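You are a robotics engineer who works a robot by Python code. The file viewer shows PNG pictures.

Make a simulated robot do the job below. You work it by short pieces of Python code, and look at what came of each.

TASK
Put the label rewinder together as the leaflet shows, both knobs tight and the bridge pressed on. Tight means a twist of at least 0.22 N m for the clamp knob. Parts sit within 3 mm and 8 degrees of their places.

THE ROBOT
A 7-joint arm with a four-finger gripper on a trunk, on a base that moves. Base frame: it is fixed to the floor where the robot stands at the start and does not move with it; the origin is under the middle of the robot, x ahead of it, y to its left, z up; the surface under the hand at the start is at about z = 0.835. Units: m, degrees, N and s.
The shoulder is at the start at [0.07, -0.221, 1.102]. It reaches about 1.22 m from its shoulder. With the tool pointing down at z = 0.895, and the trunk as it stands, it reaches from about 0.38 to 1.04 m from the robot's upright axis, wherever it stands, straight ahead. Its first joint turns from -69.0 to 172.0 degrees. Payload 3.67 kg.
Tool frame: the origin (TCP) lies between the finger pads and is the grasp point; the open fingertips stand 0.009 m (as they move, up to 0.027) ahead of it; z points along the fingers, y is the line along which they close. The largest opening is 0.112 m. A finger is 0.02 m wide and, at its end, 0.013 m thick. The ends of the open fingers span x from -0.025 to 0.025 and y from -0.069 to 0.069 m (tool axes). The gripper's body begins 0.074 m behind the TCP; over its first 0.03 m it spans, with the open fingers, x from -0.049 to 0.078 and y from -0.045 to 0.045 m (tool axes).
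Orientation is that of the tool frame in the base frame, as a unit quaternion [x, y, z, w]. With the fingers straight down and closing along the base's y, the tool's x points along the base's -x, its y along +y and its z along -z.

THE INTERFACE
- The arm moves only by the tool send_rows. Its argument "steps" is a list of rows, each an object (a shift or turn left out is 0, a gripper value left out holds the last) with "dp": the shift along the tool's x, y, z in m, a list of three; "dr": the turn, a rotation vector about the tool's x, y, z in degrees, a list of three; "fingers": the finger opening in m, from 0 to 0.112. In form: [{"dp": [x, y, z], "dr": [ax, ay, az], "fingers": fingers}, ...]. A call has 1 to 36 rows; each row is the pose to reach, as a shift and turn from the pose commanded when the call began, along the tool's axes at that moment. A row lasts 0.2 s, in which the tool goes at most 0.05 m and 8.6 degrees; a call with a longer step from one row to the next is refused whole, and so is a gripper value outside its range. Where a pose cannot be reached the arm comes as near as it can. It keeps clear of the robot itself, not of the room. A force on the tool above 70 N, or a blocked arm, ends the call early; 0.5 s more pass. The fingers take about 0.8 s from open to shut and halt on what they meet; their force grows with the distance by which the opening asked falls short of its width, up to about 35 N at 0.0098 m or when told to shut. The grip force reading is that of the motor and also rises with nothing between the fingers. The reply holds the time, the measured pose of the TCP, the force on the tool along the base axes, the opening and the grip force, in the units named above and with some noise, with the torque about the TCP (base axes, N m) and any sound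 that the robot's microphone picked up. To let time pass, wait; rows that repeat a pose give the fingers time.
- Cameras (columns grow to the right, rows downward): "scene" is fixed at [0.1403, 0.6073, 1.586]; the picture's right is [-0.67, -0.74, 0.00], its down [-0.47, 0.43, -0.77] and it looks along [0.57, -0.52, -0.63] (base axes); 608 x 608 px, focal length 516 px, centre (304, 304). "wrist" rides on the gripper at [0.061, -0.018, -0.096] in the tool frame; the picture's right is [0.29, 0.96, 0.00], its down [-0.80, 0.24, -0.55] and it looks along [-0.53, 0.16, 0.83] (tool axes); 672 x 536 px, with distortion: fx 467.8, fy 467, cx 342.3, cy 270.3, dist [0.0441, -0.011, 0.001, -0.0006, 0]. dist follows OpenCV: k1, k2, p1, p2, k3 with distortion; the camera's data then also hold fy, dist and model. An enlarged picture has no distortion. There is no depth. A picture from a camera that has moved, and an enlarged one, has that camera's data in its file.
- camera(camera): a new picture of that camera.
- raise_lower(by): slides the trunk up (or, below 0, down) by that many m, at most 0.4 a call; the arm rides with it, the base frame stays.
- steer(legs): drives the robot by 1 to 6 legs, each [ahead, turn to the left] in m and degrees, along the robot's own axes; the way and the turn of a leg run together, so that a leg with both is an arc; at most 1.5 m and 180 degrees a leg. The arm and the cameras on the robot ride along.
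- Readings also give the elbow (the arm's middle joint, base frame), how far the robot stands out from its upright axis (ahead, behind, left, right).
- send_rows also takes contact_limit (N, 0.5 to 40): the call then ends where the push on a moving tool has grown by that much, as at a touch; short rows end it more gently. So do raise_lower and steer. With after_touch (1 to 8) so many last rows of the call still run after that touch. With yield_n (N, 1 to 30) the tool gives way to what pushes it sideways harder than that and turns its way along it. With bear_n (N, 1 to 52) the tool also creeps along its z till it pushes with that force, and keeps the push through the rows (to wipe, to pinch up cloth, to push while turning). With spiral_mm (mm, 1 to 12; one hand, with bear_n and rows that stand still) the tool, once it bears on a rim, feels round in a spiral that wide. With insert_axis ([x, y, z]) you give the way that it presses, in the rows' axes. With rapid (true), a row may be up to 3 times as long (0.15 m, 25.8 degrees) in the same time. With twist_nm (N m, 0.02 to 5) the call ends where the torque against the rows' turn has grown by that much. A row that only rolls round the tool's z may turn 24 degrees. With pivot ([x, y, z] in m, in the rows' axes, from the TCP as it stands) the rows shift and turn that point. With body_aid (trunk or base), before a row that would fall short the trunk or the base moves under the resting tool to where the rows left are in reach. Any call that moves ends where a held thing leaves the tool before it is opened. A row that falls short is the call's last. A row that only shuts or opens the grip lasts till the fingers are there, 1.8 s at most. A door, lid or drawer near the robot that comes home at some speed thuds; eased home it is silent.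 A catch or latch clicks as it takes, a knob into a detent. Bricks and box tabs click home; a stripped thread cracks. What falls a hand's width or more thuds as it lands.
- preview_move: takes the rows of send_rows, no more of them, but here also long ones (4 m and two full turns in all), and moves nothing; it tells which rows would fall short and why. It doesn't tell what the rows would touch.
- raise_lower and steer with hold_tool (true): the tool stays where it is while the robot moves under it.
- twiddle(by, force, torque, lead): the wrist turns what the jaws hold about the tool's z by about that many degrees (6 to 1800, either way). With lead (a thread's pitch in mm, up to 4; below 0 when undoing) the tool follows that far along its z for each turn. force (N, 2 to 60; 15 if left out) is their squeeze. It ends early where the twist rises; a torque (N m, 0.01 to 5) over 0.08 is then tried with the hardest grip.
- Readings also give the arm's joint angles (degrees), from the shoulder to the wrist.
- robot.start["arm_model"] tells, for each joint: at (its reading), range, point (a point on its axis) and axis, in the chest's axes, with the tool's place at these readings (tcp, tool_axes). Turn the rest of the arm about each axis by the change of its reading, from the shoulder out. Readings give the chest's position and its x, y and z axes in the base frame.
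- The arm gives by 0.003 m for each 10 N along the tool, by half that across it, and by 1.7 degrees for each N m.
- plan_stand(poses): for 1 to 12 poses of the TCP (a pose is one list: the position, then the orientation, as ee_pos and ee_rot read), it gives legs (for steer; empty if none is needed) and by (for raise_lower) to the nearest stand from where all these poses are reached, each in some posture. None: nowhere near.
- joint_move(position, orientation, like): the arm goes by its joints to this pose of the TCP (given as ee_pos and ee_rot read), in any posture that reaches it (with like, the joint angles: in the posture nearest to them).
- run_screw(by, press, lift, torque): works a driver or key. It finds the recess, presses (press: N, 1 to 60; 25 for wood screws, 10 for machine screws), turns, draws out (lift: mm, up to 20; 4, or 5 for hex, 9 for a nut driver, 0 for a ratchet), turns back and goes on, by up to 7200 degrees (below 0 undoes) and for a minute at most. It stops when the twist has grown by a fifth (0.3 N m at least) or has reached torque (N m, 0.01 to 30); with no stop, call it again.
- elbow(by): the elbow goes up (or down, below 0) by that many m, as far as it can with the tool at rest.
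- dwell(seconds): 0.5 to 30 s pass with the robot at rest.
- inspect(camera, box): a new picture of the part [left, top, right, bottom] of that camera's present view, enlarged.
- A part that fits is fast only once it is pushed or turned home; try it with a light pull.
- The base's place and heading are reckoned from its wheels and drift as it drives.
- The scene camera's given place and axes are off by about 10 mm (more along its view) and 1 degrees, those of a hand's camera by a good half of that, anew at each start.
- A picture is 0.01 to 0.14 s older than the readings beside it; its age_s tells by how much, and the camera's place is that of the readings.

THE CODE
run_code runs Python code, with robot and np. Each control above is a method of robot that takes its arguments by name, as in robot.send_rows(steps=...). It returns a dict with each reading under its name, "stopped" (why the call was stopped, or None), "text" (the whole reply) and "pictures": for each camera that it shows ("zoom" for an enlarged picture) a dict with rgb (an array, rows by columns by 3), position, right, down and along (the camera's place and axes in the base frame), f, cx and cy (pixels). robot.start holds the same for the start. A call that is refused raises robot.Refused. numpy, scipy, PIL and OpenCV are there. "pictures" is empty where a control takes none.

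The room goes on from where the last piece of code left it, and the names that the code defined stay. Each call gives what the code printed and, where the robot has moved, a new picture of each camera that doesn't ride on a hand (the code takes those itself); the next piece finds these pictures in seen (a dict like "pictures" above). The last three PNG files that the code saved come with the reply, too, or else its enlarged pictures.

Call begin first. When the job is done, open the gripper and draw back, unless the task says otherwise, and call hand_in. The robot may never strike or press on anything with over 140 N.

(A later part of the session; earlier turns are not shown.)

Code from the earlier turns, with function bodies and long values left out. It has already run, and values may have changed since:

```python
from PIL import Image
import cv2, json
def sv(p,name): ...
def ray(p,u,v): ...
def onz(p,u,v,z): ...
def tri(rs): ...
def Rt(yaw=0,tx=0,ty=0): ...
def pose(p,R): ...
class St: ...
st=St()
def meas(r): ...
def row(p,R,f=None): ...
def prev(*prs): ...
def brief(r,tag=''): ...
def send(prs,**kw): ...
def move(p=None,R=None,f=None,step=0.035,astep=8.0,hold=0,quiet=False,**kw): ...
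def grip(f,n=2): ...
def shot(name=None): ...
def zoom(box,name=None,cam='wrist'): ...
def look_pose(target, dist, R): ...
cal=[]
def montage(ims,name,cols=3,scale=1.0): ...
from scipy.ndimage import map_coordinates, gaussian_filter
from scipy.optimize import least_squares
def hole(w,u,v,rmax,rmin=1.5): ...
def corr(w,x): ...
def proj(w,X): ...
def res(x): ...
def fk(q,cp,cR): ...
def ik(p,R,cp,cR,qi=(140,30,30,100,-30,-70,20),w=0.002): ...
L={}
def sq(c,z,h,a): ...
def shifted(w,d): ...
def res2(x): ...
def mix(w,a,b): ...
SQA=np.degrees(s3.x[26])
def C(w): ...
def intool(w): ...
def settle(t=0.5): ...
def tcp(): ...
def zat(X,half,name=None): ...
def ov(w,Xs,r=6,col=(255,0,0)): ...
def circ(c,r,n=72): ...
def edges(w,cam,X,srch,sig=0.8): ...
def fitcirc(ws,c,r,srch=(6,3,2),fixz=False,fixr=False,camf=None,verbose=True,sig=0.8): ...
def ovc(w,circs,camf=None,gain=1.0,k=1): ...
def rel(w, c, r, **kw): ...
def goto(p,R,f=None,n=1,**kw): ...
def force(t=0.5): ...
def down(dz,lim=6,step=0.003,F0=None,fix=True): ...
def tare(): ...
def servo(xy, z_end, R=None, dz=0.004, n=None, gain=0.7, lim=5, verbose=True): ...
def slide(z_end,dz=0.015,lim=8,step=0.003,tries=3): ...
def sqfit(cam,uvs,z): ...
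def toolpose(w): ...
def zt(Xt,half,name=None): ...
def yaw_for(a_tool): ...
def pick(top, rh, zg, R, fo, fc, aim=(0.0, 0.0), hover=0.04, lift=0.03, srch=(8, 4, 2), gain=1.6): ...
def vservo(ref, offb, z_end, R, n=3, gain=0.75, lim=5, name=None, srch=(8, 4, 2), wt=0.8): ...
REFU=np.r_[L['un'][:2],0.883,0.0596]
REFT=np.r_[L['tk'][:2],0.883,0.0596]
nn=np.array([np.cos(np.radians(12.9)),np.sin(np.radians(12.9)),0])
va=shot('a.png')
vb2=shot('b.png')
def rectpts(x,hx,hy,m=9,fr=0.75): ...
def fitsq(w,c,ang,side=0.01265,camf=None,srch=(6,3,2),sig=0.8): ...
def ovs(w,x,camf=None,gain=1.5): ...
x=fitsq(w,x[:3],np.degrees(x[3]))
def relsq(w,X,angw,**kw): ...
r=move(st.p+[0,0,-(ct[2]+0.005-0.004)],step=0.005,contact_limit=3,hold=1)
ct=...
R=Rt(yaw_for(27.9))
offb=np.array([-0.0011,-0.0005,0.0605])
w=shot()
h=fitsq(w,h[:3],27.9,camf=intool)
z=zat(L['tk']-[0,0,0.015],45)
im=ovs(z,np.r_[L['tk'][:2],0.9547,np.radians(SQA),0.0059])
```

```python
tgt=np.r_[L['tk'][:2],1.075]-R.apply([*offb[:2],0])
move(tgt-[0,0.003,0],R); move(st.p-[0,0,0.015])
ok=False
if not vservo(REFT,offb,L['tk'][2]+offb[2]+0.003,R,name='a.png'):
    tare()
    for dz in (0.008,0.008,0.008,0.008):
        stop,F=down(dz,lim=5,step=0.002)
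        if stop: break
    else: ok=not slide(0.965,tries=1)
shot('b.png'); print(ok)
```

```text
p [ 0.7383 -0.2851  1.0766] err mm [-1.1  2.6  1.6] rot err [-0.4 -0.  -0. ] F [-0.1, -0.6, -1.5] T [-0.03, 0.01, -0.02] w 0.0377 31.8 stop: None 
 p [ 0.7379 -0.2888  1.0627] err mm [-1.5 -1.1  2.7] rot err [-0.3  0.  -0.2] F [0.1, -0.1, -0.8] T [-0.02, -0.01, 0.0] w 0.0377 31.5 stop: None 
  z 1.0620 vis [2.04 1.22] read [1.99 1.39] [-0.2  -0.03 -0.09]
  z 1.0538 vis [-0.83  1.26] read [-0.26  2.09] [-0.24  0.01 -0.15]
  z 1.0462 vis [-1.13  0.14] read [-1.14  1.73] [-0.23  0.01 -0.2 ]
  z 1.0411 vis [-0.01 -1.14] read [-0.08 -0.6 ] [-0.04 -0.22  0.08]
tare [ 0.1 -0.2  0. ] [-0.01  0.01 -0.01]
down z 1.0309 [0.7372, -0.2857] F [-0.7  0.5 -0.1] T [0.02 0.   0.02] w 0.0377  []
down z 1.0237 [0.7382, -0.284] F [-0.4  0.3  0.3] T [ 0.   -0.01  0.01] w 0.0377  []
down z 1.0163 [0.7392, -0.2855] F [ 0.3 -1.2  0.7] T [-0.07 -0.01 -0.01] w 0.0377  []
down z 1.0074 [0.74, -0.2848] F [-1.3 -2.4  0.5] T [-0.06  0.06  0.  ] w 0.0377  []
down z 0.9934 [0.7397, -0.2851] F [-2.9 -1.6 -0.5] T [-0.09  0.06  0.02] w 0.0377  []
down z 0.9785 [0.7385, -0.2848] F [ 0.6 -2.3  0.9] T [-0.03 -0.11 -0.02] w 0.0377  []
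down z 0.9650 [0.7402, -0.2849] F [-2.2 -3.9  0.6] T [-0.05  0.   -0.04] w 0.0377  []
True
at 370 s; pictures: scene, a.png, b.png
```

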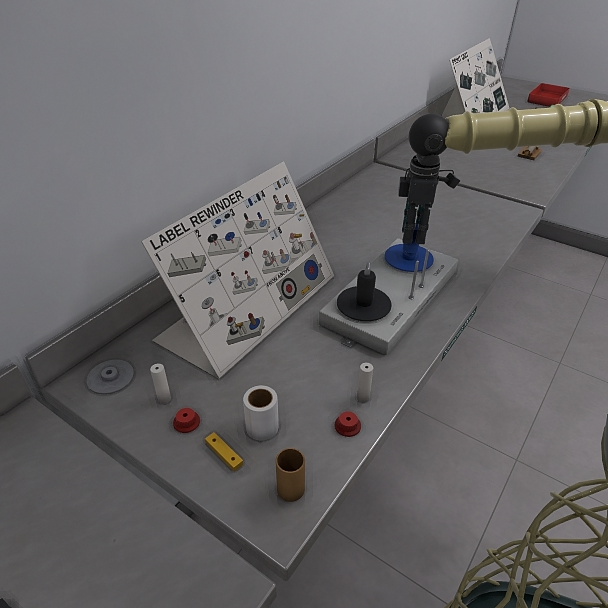

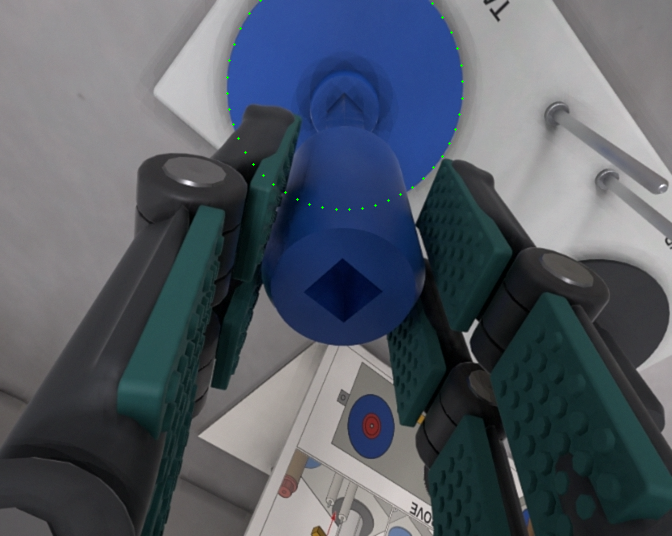

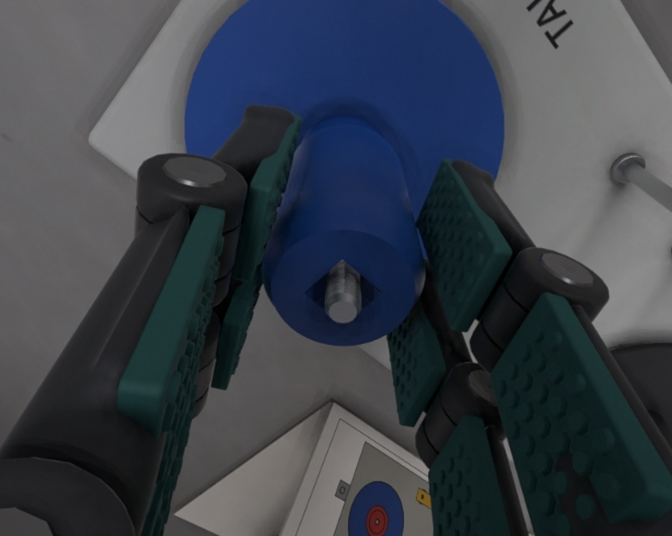

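```python
stop,F=down(0.014,lim=4,step=0.0015); print(tcp()[0])
grip(0.054,3)
move(st.p+[0,0,0.04],step=0.01,contact_limit=8); move(st.p+[0,0,0.03],hold=1); settle(); w0=shot()
move(st.p+[0,0,0.04],f=0.09)
move((0.58,0.25,1.06),Rt(12))
vv=[]
for p,yaw in (((0.57,0.27,1.02),12),((0.605,0.28,0.99),-40),((0.605,0.28,0.98),12)):
    r=move(p,Rt(yaw),hold=1); settle(); vv.append(shot())
X,e=tri([ray(C(cal[i]),*uv) for i,uv in ((0,(364,189)),(1,(249,218)),(2,(210,294)),(4,(229,210)),(9,(419,126)))]); print(X,e)
ci=fitcirc(vv,X,0.0205,srch=(5,3,2)); co=fitcirc(vv,ci[:3],0.030,srch=(12,4,2),fixz=True)
montage([w0]+[ovc(v,[ci,co],gain=1.2) for v in vv],'a.png',2)
```

```text
p [ 0.7391 -0.285   0.9614] err mm [0. 0. 0.] rot err [0. 0. 0.] F [-2.5, -2.3, -0.9] T [0.01, 0.03, -0.01] w 0.0377 31.6 stop: stopped in row 4: the force on the tool changed by as much as was asked; the commanded pose now lies on the row's line, as far along as the tool got 
down z 0.9615 [0.7391, -0.285] F [-0.9 -2.4  0.2] T [ 0.    0.   -0.02] w 0.0377 STOP []
[ 0.7391 -0.2862  0.9624]
grip p [ 0.7397 -0.2865  0.9601] err mm [ 1.   0.4 -1.3] rot err [-0.2  0.  -0.1] F [-0.4, 0.2, 0.2] T [-0.01, 0.0, 0.03] w 0.0535 0.1 stop: None 
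 p [ 0.7398 -0.2872  1.002 ] err mm [ 1.1 -0.3  0.6] rot err [-0.2 -0.1 -0.1] F [-0.3, -0.6, 0.7] T [0.0, 0.0, 0.03] w 0.0535 0.0 stop: None 
 p [ 0.7377 -0.2848  1.0331] err mm [-1.   2.1  1.7] rot err [-0.2 -0.1 -0.1] F [0.0, 0.2, -0.1] T [0.01, 0.01, -0.01] w 0.0535 0.1 stop: None 
 p [ 0.7376 -0.2868  1.0725] err mm [-1.1  0.1  1.1] rot err [-0.2  0.  -0.1] F [0.1, 1.1, 0.5] T [0.01, 0.0, -0.02] w 0.0905 0.2 stop: None 
 p [0.5794 0.2539 1.0591] err mm [-0.6  3.9 -0.9] rot err [-0.1 -0.2  0.2] F [0.6, -0.4, 0.1] T [0.02, 0.0, -0.02] w 0.0905 0.0 stop: None 
 p [0.5678 0.2736 1.0187] err mm [-2.2  3.6 -1.3] rot err [-0.1 -0.2  0.2] F [0.1, -0.3, -0.9] T [0.02, -0.02, 0.0] w 0.0905 0.1 stop: None 
 p [0.604  0.2816 0.9898] err mm [-1.   1.6 -0.2] rot err [-0.3  0.1  0.1] F [0.4, -0.3, -0.4] T [0.03, -0.01, 0.0] w 0.0905 0.1 stop: None 
 p [0.6042 0.2811 0.9808] err mm [-0.8  1.1  0.8] rot err [-0.1 -0.1  0.1] F [0.4, -0.5, 0.5] T [0.05, -0.01, 0.01] w 0.0905 0.0 stop: None 
[0.6061 0.2841 0.9145] [9.886891387813022e-05, 0.0002500953264387566, 0.00023415551175837493, 0.0004668556497394605, 0.0006690815631309434]
circ [0.6049 0.2839 0.919 ] dia 41.65 n 216 med 0.24
circ [0.6048 0.2839 0.919 ] dia 55.94 n 215 med 0.34
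at 392 s; pictures: scene, a.png
```

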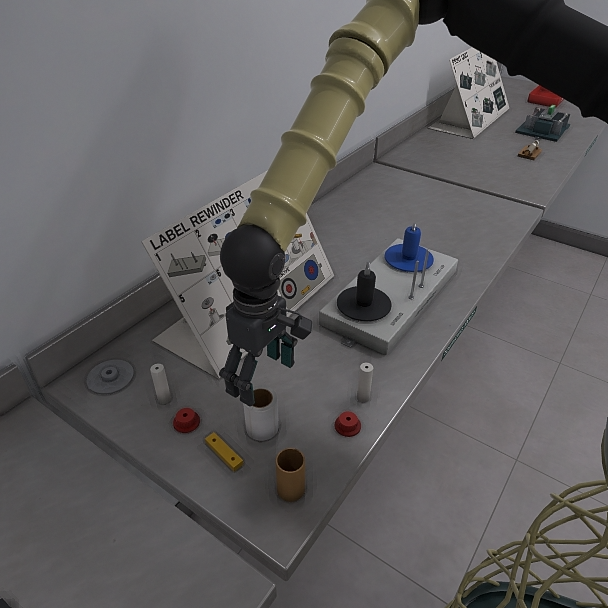

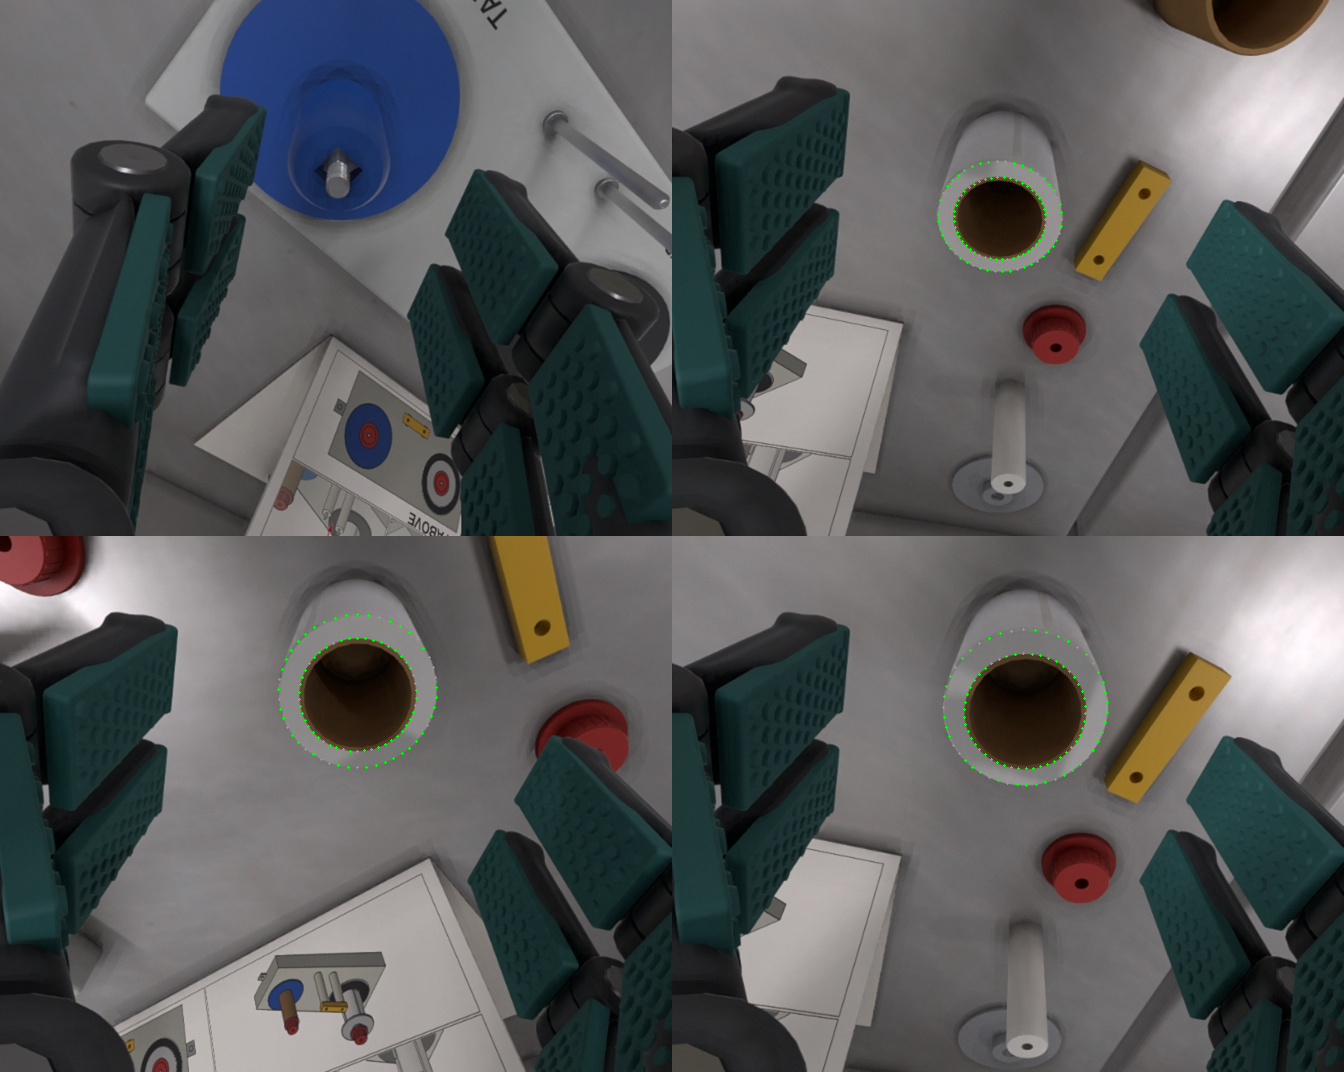

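```python
ims=[ovs(w0,np.r_[L['tk'][:2],zz_,np.radians(SQA),0.0063],gain=2)[110:240,275:405] for zz_ in (0.962,0.967)]
montage([cv2.resize(i,None,fx=4,fy=4,interpolation=cv2.INTER_CUBIC) for i in ims],'b.png',2)
h=pick([0.6049,0.2839,0.9185],0.0208,0.910,Rt(12),0.078,0.047,gain=1.2)
```

```text
circ [ 0.0002 -0.0011  0.0419] dia 41.66 n 72 med 0.04
circ [ 0.0007 -0.0005 -0.0114] dia 40.94 n 72 med 0.06
grip p [0.6038 0.2836 0.9075] err mm [-1.2  0.8 -0.6] rot err [-0.1 -0.   0.1] F [-1.1, 0.7, 1.3] T [0.02, 0.02, -0.01] w 0.0563 31.6 stop: None 
 p [0.6029 0.283  0.9391] err mm [-2.1  0.2  1. ] rot err [0.  0.  0.1] F [-0.5, -0.4, -0.7] T [0.02, 0.03, -0.03] w 0.0563 31.6 stop: None 
circ [ 0.0014 -0.0009 -0.0114] dia 40.73 n 72 med 0.06
at 401 s; pictures: scene, b.png, a.png
```

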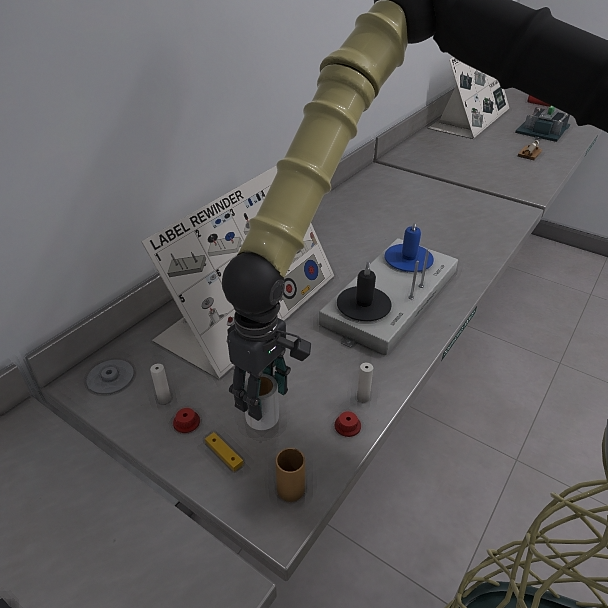

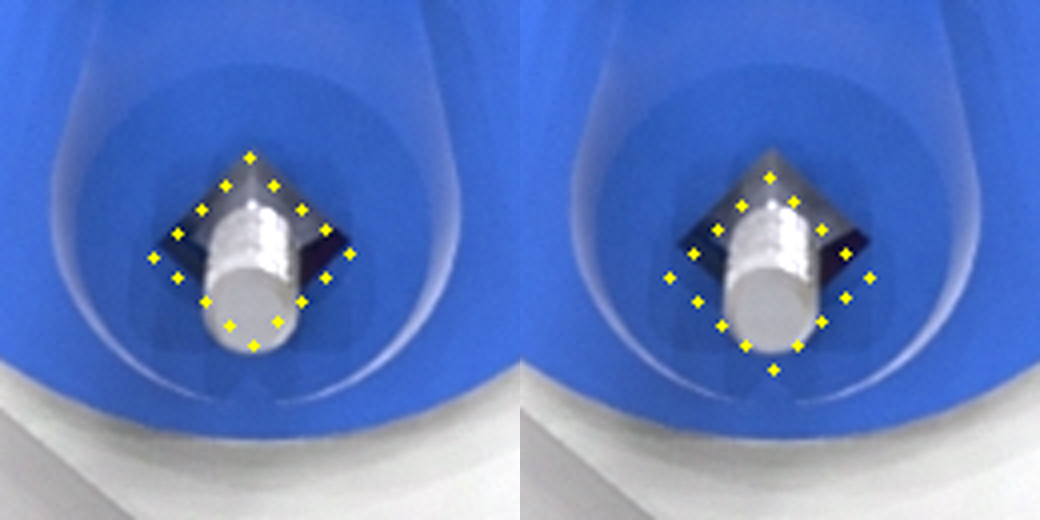

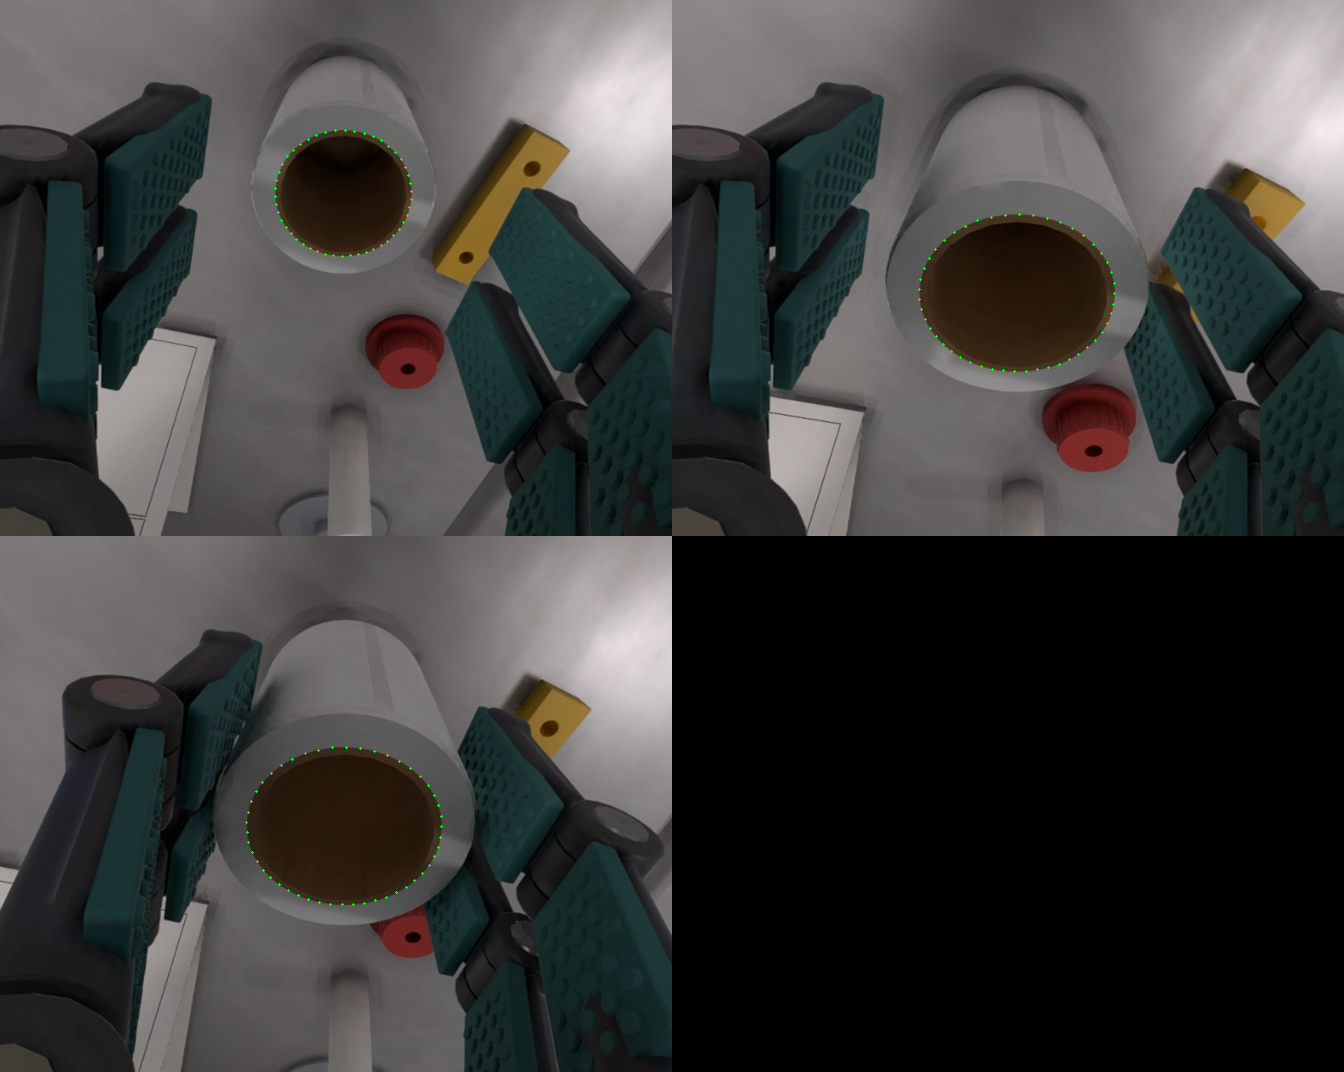

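```python
w=shot(); h=fitcirc([w],h[:3],0.02085,camf=intool,fixr=True)
offb=np.array([h[0],h[1],h[2]+0.082]); R=Rt(12)
move((st.p[0],st.p[1],1.10)); tgt=np.r_[L['un'][:2],1.10]-R.apply([*offb[:2],0])
move(tgt,R); move(st.p-[0,0,0.02]); ok=False
if not vservo(REFU,offb,0.962+offb[2]+0.004,R,n=4,name='a.png'):
    tare()
    for dz in (0.008,0.008,0.008):
        stop,F=down(dz,lim=5,step=0.002)
        if stop: break
    else: ok=not slide(0.883+offb[2]+0.006,tries=1)
shot('b.png'); print(ok)
```

```text
circ [ 0.     -0.0005 -0.0095] dia 41.70 n 72 med 0.06
 p [0.6056 0.2846 1.0989] err mm [ 0.6  1.8 -1.1] rot err [-0.1 -0.   0.1] F [0.1, 0.0, -1.4] T [0.0, 0.02, -0.01] w 0.0563 30.8 stop: None 
 p [ 0.6905 -0.0665  1.1027] err mm [-1.3  2.8  2.7] rot err [-0.1 -0.   0.1] F [-0.2, -1.0, -0.5] T [-0.02, 0.01, -0.02] w 0.0563 31.3 stop: None 
 p [ 0.6911 -0.0675  1.0823] err mm [-0.7  1.8  2.3] rot err [0.  0.  0.1] F [-0.4, 0.0, -1.1] T [-0.02, 0.02, 0.01] w 0.0563 31.8 stop: None 
  z 1.0823 vis [-0.01 -1.77] read [ 0.74 -1.87] [-0.02  0.07 -0.01]
  z 1.0704 vis [1.22 0.4 ] read [ 0.12 -0.17] [ 0.05  0.03 -0.01]
  z 1.0598 vis [0.16 0.73] read [-0.24  1.3 ] [0.   0.02 0.  ]
  z 1.0473 vis [-0.25  0.25] read [-0.93  0.91] [-0.    0.1  -0.01]
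  z 1.0400 vis [-0.51 -0.28] read [-1.    0.23] [-0.06  0.05 -0.  ]
tare [ 0.6  0.2 -1.9] [-0.02 -0.02  0.03]
down z 1.0321 [0.6929, -0.0702] F [-1.6 -0.5  1.4] T [ 0.    0.04 -0.06] w 0.0563  []
down z 1.0238 [0.6917, -0.0696] F [-0.7 -0.3  1.1] T [ 0.06 -0.01 -0.02] w 0.0563  []
down z 1.0144 [0.6923, -0.0703] F [-2.2 -2.6  0.1] T [-0.11  0.11 -0.06] w 0.0563  []
down z 1.0017 [0.6923, -0.0707] F [-0.4 -0.1  1.7] T [ 0.01 -0.03 -0.01] w 0.0563  []
down z 0.9867 [0.6923, -0.0696] F [-2.3 -0.5  1.4] T [ 0.02  0.08 -0.02] w 0.0563  []
down z 0.9719 [0.6929, -0.0707] F [-3.  -0.1  2.1] T [ 0.03  0.07 -0.04] w 0.0563  []
down z 0.9621 [0.6915, -0.0701] F [-3.9  0.   0.8] T [ 0.07  0.07 -0.04] w 0.0563  []
True
at 430 s; pictures: scene, a.png, b.png
```

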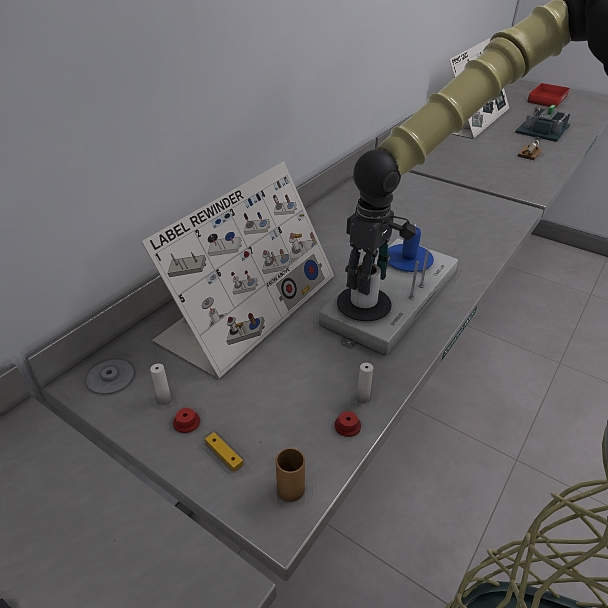

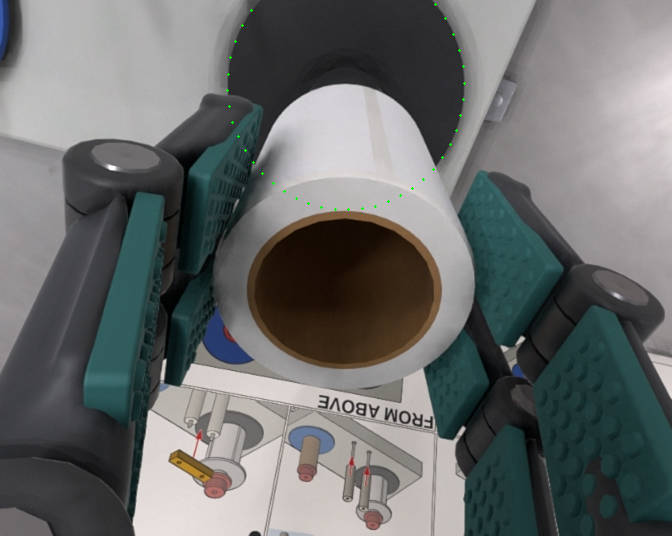

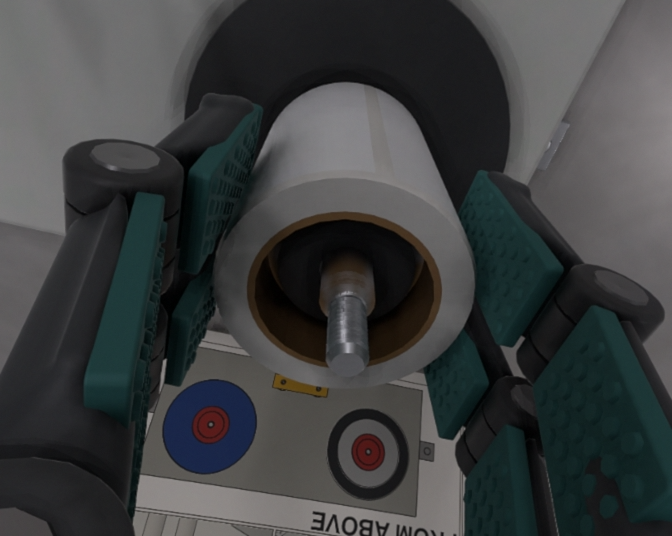

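```python
stop,F=down(0.012,lim=6,step=0.0015); print(tcp()[0])
grip(0.074,3)
move(st.p+[0,0,0.045],step=0.01,contact_limit=8); move(st.p+[0,0,0.04],hold=1); settle(); w0=shot()
x=fitcirc([w0],np.r_[L['un'][:2],0.965],0.02085,fixr=True)
move(st.p+[0,0,0.02]); move((0.50,0.30,1.06),Rt(12),f=0.07)
vv=[]
for p,yaw in (((0.46,0.32,1.0),12),((0.485,0.32,0.98),60),((0.485,0.32,0.97),12)):
    r=move(p,Rt(yaw),hold=1); settle(); vv.append(shot()); print(r['joint angles'])
X=onz(C(cal[6]),1275-672,625-536,0.917); print(X)
co=fitcirc(vv,X,0.0208,srch=(10,4,2))
montage([ovc(w0,[x])]+[ovc(v,[co],gain=1.2) for v in vv],'a.png',2)
```

```text
p [ 0.6912 -0.0682  0.9556] err mm [0. 0. 0.] rot err [0. 0. 0.] F [-1.1, -0.2, 0.3] T [0.03, 0.0, -0.01] w 0.0563 31.0 stop: stopped in row 7: the force on the tool changed by as much as was asked; the commanded pose now lies on the row's line, as far along as the tool got 
down z 0.9556 [0.6912, -0.0682] F [-1.2 -0.4  3. ] T [ 0.05  0.   -0.02] w 0.0563 STOP []
[ 0.6914 -0.0691  0.9558]
grip p [ 0.6913 -0.0686  0.9553] err mm [ 0.6  1.4 -0.3] rot err [-0.1 -0.  -0.1] F [-0.1, -0.2, 0.2] T [0.01, -0.01, -0.03] w 0.0742 0.1 stop: None 
 p [ 0.6921 -0.0693  0.9994] err mm [ 1.4  0.7 -1.2] rot err [ 0.  -0.  -0.1] F [-0.1, -0.4, -0.3] T [0.0, 0.0, -0.01] w 0.0742 0.1 stop: None 
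 p [ 0.693  -0.0671  1.0406] err mm [2.3 2.9 0. ] rot err [ 0.  -0.1 -0.1] F [0.3, -0.8, -0.3] T [0.02, -0.02, 0.0] w 0.0742 0.1 stop: None 
circ [ 0.6916 -0.0697  0.9673] dia 41.70 n 72 med 0.04
 p [ 0.6919 -0.0681  1.06  ] err mm [ 1.2  1.9 -0.6] rot err [ 0.  -0.  -0.1] F [0.1, 0.6, 0.0] T [-0.02, 0.03, -0.03] w 0.0742 0.0 stop: None 
 p [0.5009 0.3013 1.059 ] err mm [ 0.9  1.3 -1. ] rot err [ 0.  -0.1 -0.1] F [0.5, 0.2, 0.2] T [-0.04, -0.01, 0.0] w 0.0701 0.0 stop: None 
 p [0.4613 0.3197 0.9972] err mm [ 1.3 -0.3 -2.8] rot err [-0.1 -0.1 -0.2] F [-0.5, -0.9, -0.1] T [-0.01, -0.02, -0.01] w 0.0701 0.0 stop: None 
[112.4, 15.9, 52.3, 119.1, -83.8, -53.3, 111.5]
 p [0.4851 0.3196 0.9781] err mm [ 0.1 -0.4 -1.9] rot err [-0.2  0.  -0.2] F [0.1, 0.8, 0.2] T [0.03, -0.02, -0.02] w 0.0701 0.1 stop: None 
[109.7, 17.7, 52.3, 116.6, -85.2, -54.2, 60.8]
 p [0.4856 0.32   0.969 ] err mm [ 0.6  0.  -1. ] rot err [-0.3 -0.1 -0.1] F [0.0, 1.1, -0.5] T [0.0, 0.01, 0.01] w 0.0701 0.1 stop: None 
[110.0, 16.5, 50.6, 116.4, -85.5, -52.5, 109.3]
[0.4799 0.3215 0.917 ]
circ [0.4807 0.3233 0.919 ] dia 41.01 n 205 med 0.59
at 448 s; pictures: scene, a.png
```

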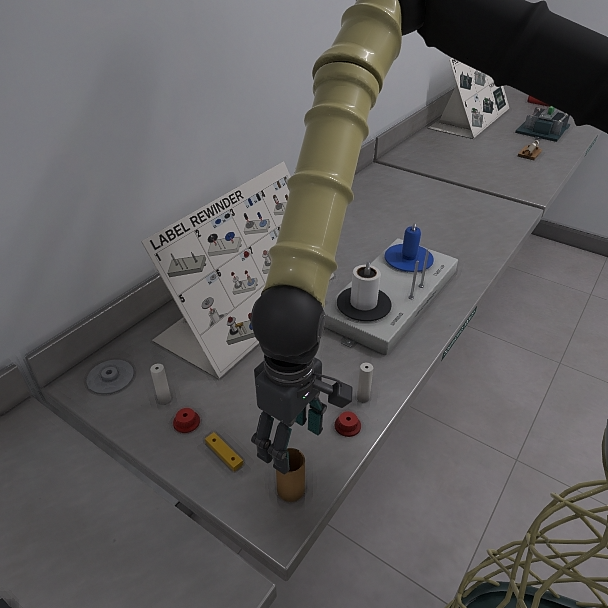

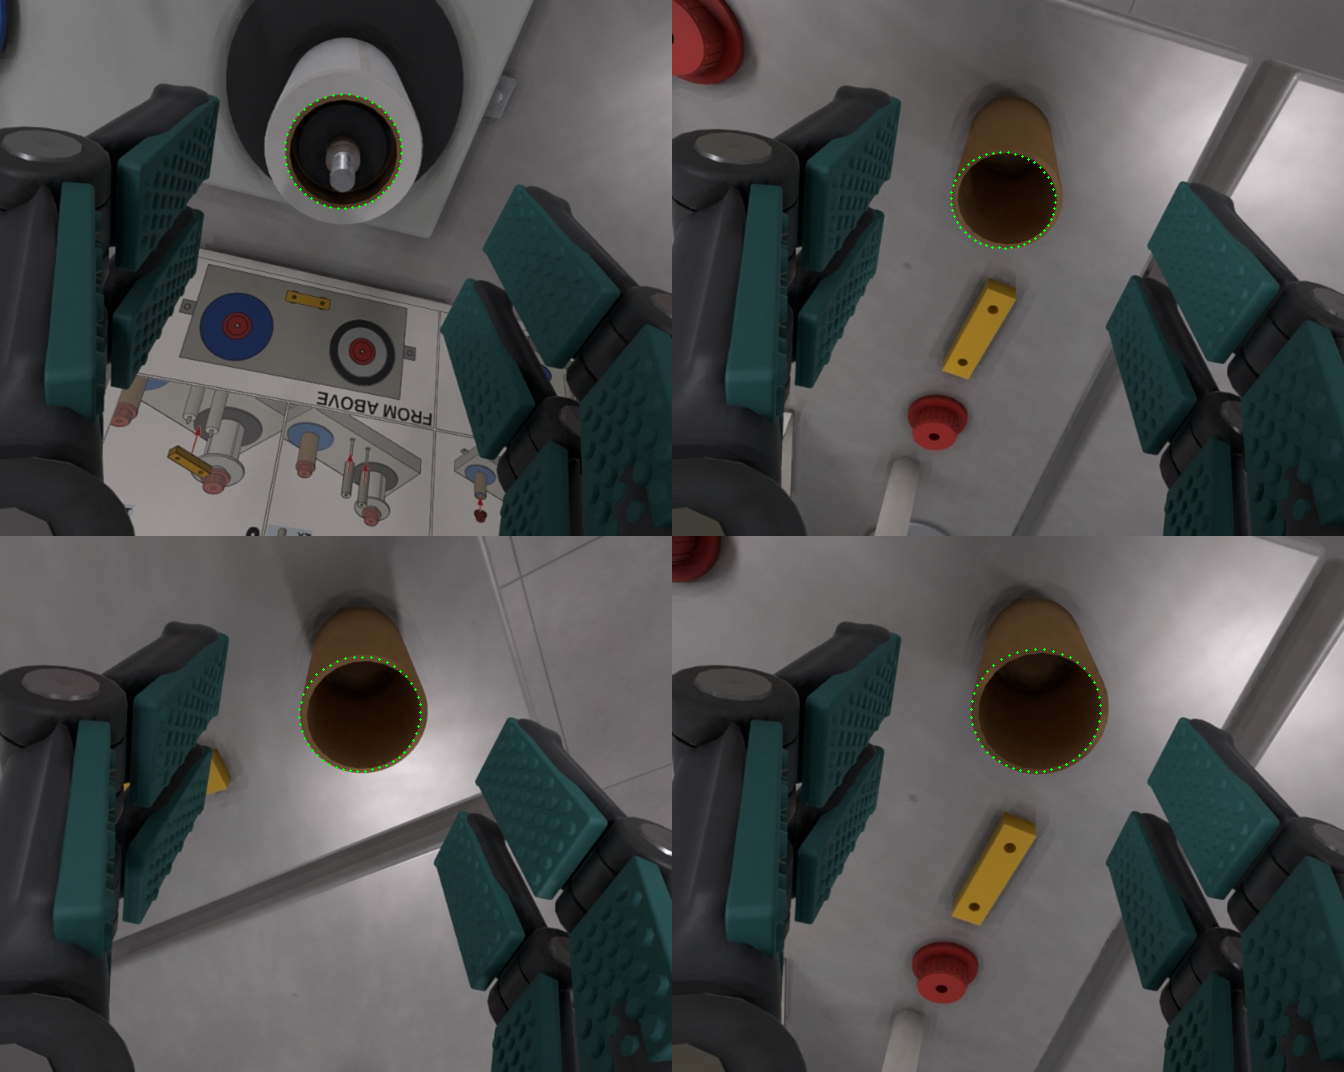

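```python
EDGE={'w':None}
_edges0=edges
def edges(w,cam,X,srch,sig=0.8):
    if EDGE['w'] is None: return _edges0(w,cam,X,srch,sig)
    img=gaussian_filter(w['rgb'].astype(float)@np.array(EDGE['w'],float),sig); P=proj(cam,X); cen=P.mean(0)
    t=np.roll(P,-1,0)-np.roll(P,1,0); nrm=np.stack([t[:,1],-t[:,0]],1); nrm/=np.linalg.norm(nrm,axis=1)[:,None]
    nrm*=np.sign(((P-cen)*nrm).sum(1))[:,None]
    ss=np.arange(-srch,srch+.01,0.25); out=[]
    for k,(p,n_) in enumerate(zip(P,nrm)):
        q=p+ss[:,None]*n_
        if q[:,0].min()<1 or q[:,1].min()<1 or q[:,0].max()>img.shape[1]-2 or q[:,1].max()>img.shape[0]-2: continue
        d=np.gradient(gaussian_filter(map_coordinates(img,[q[:,1],q[:,0]],order=1),2))*4; j=np.argmax(d)
        if j<2 or j>len(d)-3 or d[j]<1.0: continue
        lo,hi=max(0,j-6),min(len(d),j+7); ww=np.clip(d[lo:hi]-.6*d[j],0,None)
        out.append((k,*(p+n_*(ww@ss[lo:hi])/ww.sum()),*n_))
    return np.array(out).reshape(-1,5)
EDGE['w']=(1,0,-1)
ci=fitcirc(vv,co[:3],0.0195,srch=(10,4,2))
h=pick([*ci[:2],0.917],ci[3],0.908,Rt(12),0.064,0.035,gain=1.2)
EDGE['w']=None
```

```text
circ [0.4797 0.3243 0.9177] dia 38.74 n 204 med 0.37
circ [ 0.0012 -0.0009  0.0394] dia 39.42 n 58 med 0.11
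circ [-0.0007  0.0015 -0.0101] dia 39.19 n 48 med 0.16
circ [ 0.001  -0.0001 -0.0101] dia 38.69 n 45 med 0.18
grip p [0.4805 0.3246 0.9067] err mm [ 1.4  0.1 -1.9] rot err [-0.2 -0.   0. ] F [0.5, -0.7, 0.1] T [0.04, -0.02, 0.07] w 0.0419 22.6 stop: None 
 p [0.4803 0.3255 0.9366] err mm [ 1.2  1.  -2. ] rot err [-0.2 -0.   0. ] F [0.1, -0.1, 0.0] T [-0.03, 0.02, -0.04] w 0.0419 23.0 stop: None 
circ [ 0.0011 -0.0008 -0.0101] dia 38.70 n 35 med 0.23
at 458 s; pictures: scene, a.png
```

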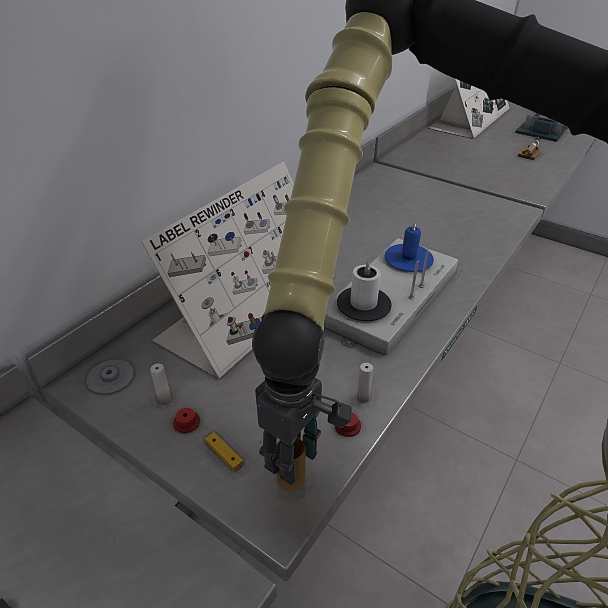

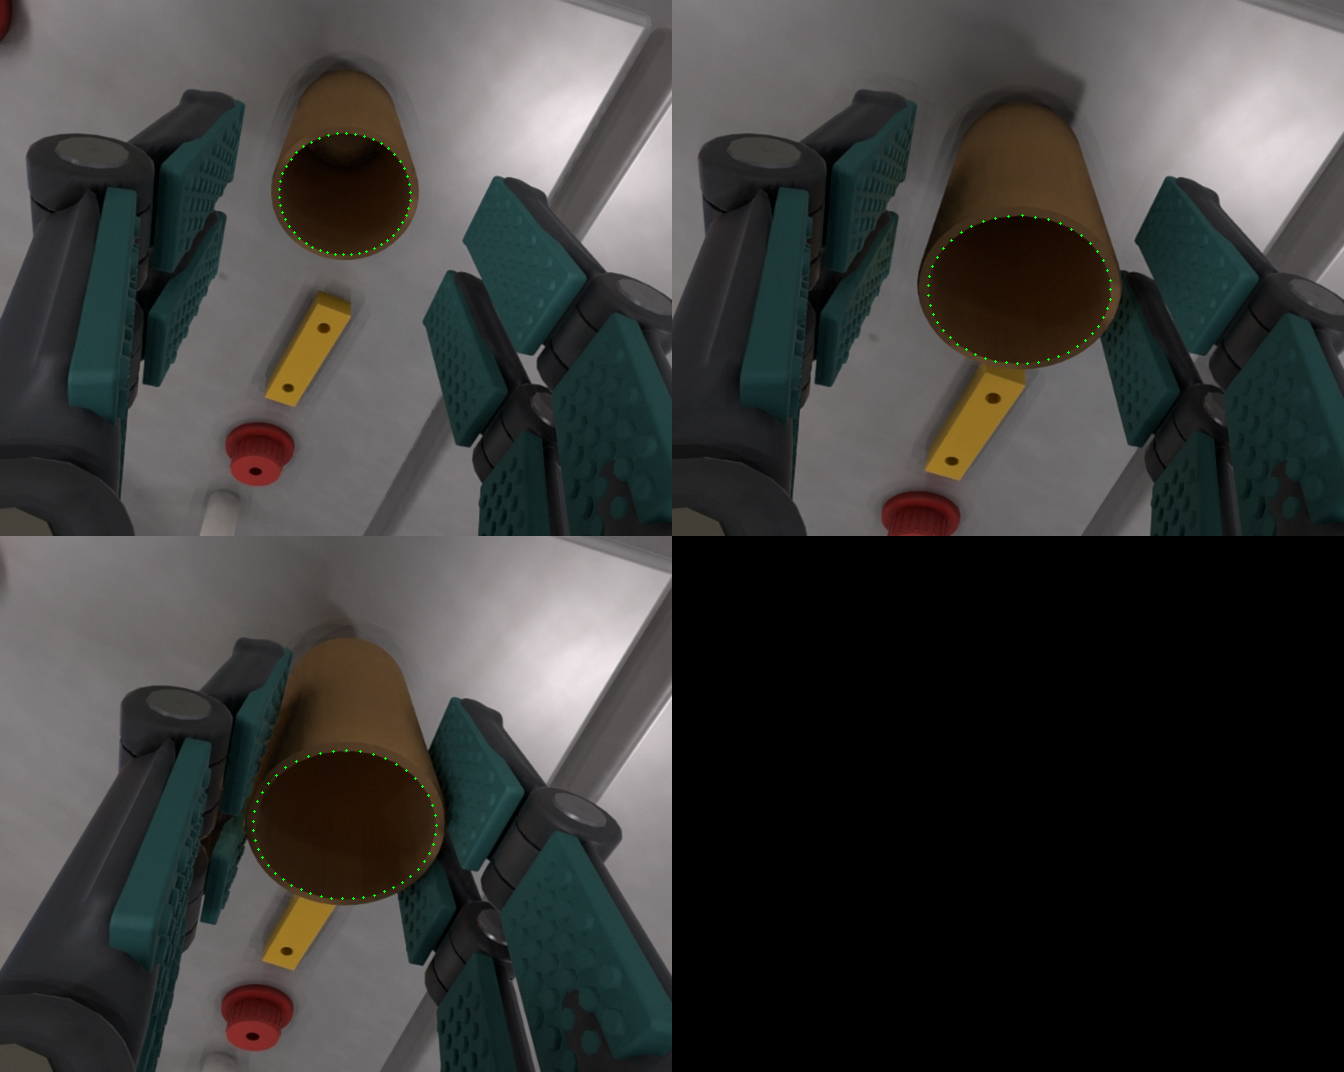

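```python
offb=np.array([0.0005,-0.0006,0.0725]); R=Rt(12)
move((st.p[0],st.p[1],1.10)); move((0.66,0.05,1.10)); tgt=np.r_[L['tk'][:2],1.10]-R.apply([*offb[:2],0])
move(tgt,R); move(st.p-[0,0,0.025]); ok=False
if not vservo(REFT,offb,0.962+offb[2]+0.004,R,n=4,name='a.png'):
    tare()
    for dz in (0.008,0.008,0.008):
        stop,F=down(dz,lim=5,step=0.002)
        if stop: break
    else: ok=not slide(0.883+offb[2]+0.006,tries=1)
shot('b.png'); print(ok)
```

```text
p [0.4803 0.326  1.0991] err mm [ 1.2  1.5 -0.9] rot err [-0.2 -0.   0. ] F [-0.1, -0.2, -1.1] T [-0.01, -0.01, 0.01] w 0.0419 22.3 stop: None 
 p [0.659  0.0507 1.1003] err mm [-1.   0.7  0.3] rot err [-0.2 -0.  -0.1] F [-0.3, -1.1, -0.3] T [-0.01, 0.0, 0.0] w 0.0419 22.8 stop: None 
 p [ 0.741  -0.2807  1.1023] err mm [0.  2.9 2.3] rot err [-0.2 -0.   0. ] F [0.2, -0.6, 0.0] T [0.0, 0.02, -0.01] w 0.0419 22.8 stop: None 
 p [ 0.7409 -0.2813  1.0747] err mm [-0.1  2.3 -0.3] rot err [-0.2 -0.   0. ] F [0.9, -0.1, -0.1] T [-0.01, -0.01, -0.03] w 0.0419 23.2 stop: None 
  z 1.0757 vis [ 0.31 -3.59] read [ 0.2  -2.75] [-0.2  -0.05  0.01]
  z 1.0674 vis [0.44 0.02] read [0.67 0.14] [-0.2  -0.08 -0.02]
  z 1.0569 vis [-0.39 -0.27] read [-0.8   0.35] [-0.18 -0.03 -0.06]
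  z 1.0489 vis [0.12 0.52] read [0.98 1.73] [-0.19 -0.11 -0.05]
  z 1.0364 vis [ 0.23 -0.26] read [-0.86  0.82] [-0.18 -0.12 -0.06]
tare [ 0.4  0.1 -0.6] [ 0.01 -0.01 -0.02]
down z 1.0291 [0.7404, -0.2828] F [-0.7  0.3  0.6] T [0.03 0.03 0.01] w 0.0419  []
down z 1.0207 [0.7396, -0.2838] F [-0.7 -0.9  1.2] T [-0.08  0.03  0.05] w 0.0419  []
down z 1.0132 [0.7417, -0.2836] F [ 0.2 -0.4 -0.1] T [-0.04  0.04  0.03] w 0.0419  []
down z 0.9999 [0.7423, -0.2845] F [-0.6  0.  -0.7] T [-0.02 -0.01  0.04] w 0.0419  []
down z 0.9832 [0.7419, -0.2838] F [-2.1 -2.5  1.4] T [-0.08  0.04  0.  ] w 0.0419  []
down z 0.9678 [0.7413, -0.2861] F [-2.5  0.6  0. ] T [-0.01  0.05  0.  ] w 0.0419  []
down z 0.9639 [0.7412, -0.2848] F [-3.1  0.6  1.1] T [0.03 0.08 0.01] w 0.0419  []
down z 0.9612 [0.7401, -0.2846] F [-0.8 -1.   1.3] T [-0.01  0.02  0.01] w 0.0419  []
True
at 490 s; pictures: scene, a.png, b.png
```

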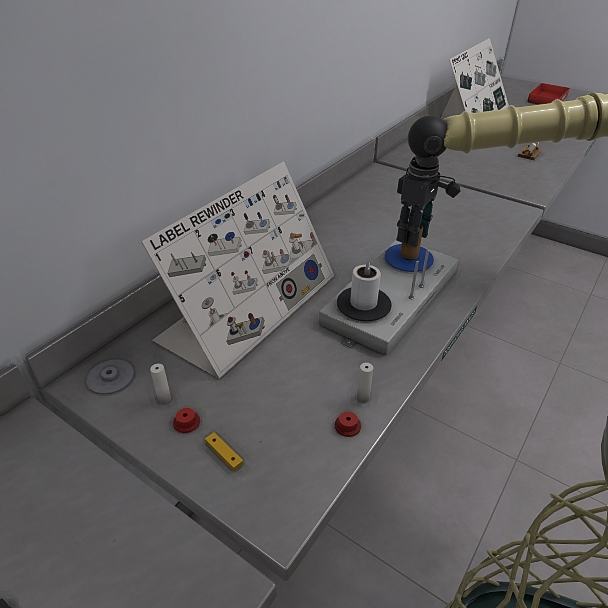

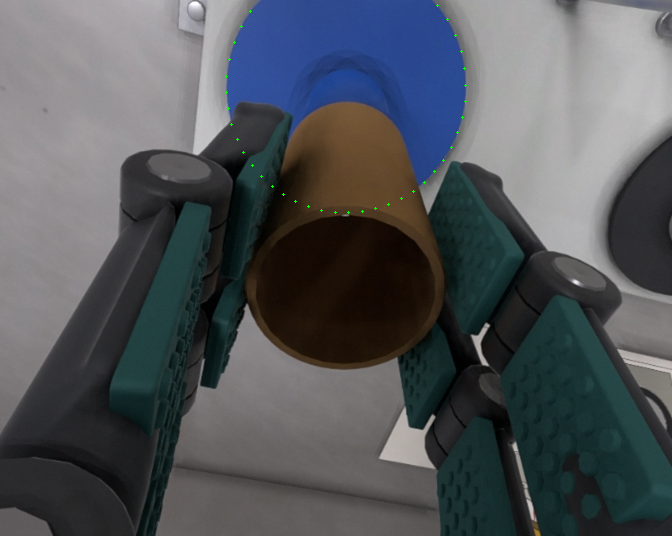

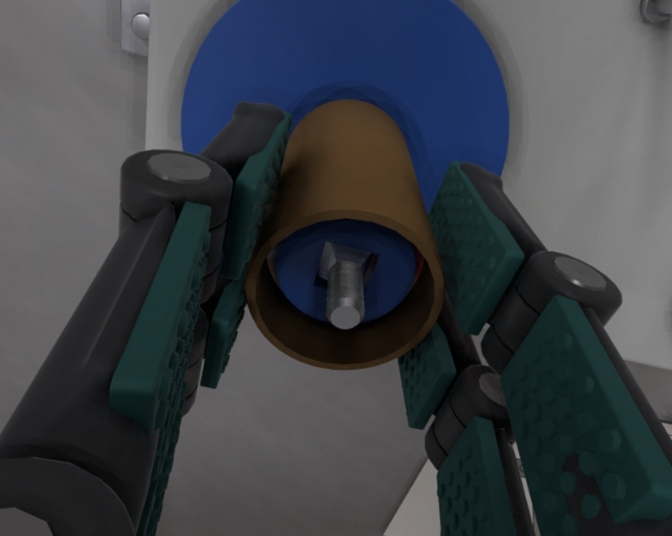

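```python
stop,F=down(0.012,lim=6,step=0.0015); print(tcp()[0])
grip(0.06,3)
move(st.p+[0,0,0.045],step=0.01,contact_limit=8); move(st.p+[0,0,0.04],hold=1); settle(); w0=shot()
EDGE['w']=(1,0,-1); x=fitcirc([w0],np.r_[L['tk'][:2],0.965],0.01937,fixr=True); EDGE['w']=None
move(st.p+[0,0,0.06]); move((0.66,0.05,1.15),Rt(20),f=0.07); r=move((0.76,0.36,1.17),Rt(20),hold=1); settle(); va=shot(); print(r['joint angles'],r['elbow'])
r=move((0.80,0.40,1.17),Rt(-15),hold=1); settle(); vb2=shot(); print(r['joint angles'],r['elbow'])
montage([ovc(w0,[x]),va,vb2],'a.png',2)
```

```text
p [ 0.7397 -0.2843  0.9552] err mm [0. 0. 0.] rot err [0. 0. 0.] F [-0.4, 0.0, 1.0] T [-0.01, -0.04, 0.02] w 0.0419 23.4 stop: stopped in row 7: the force on the tool changed by as much as was asked; the commanded pose now lies on the row's line, as far along as the tool got 
down z 0.9552 [0.7395, -0.2842] F [ 0.8 -0.3  1.8] T [-0.02 -0.05  0.04] w 0.0419 STOP []
[ 0.7404 -0.2843  0.9548]
grip p [ 0.7397 -0.2845  0.955 ] err mm [-0.7  1.4 -0.2] rot err [-0.2 -0.1  0. ] F [0.8, 0.3, 0.4] T [-0.03, -0.01, -0.01] w 0.06 0.1 stop: None 
 p [ 0.7388 -0.2839  0.9977] err mm [-1.6  2.  -2.5] rot err [-0.2 -0.2  0. ] F [-0.4, 0.0, 0.0] T [-0.04, 0.0, 0.0] w 0.06 0.1 stop: None 
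 p [ 0.7388 -0.2866  1.0382] err mm [-1.6 -0.7 -2. ] rot err [-0.2 -0.1  0. ] F [0.1, 0.2, -0.4] T [0.02, 0.0, -0.01] w 0.06 0.1 stop: None 
circ [ 0.7393 -0.2848  0.9648] dia 38.74 n 72 med 0.11
 p [ 0.7395 -0.2881  1.0987] err mm [-0.9 -2.2 -1.5] rot err [-0.2 -0.2  0. ] F [-0.3, 0.5, 0.1] T [0.02, 0.0, 0.03] w 0.06 0.0 stop: None 
 p [0.6596 0.0504 1.1473] err mm [-0.4  0.4 -2.7] rot err [-0.2 -0.3 -0.1] F [0.2, 0.3, 0.1] T [-0.01, -0.02, -0.01] w 0.0702 0.1 stop: None 
 p [0.7614 0.3632 1.1656] err mm [ 1.4  3.2 -4.4] rot err [-0.2 -0.3 -0.1] F [0.1, 0.9, -0.3] T [-0.04, 0.03, 0.01] w 0.0702 0.0 stop: None 
[115.6, 22.7, 56.8, 84.6, -63.4, -71.8, 60.2] [0.6488, -0.0853, 1.5217]
 p [0.7999 0.403  1.1655] err mm [-0.1  3.  -4.5] rot err [-0.  -0.2  0.1] F [0.5, 0.0, -1.1] T [-0.01, -0.01, -0.01] w 0.0702 0.1 stop: None 
[114.4, 16.9, 53.8, 73.8, -58.2, -71.8, 88.7] [0.6399, -0.0336, 1.5191]
at 507 s; pictures: scene, a.png
```

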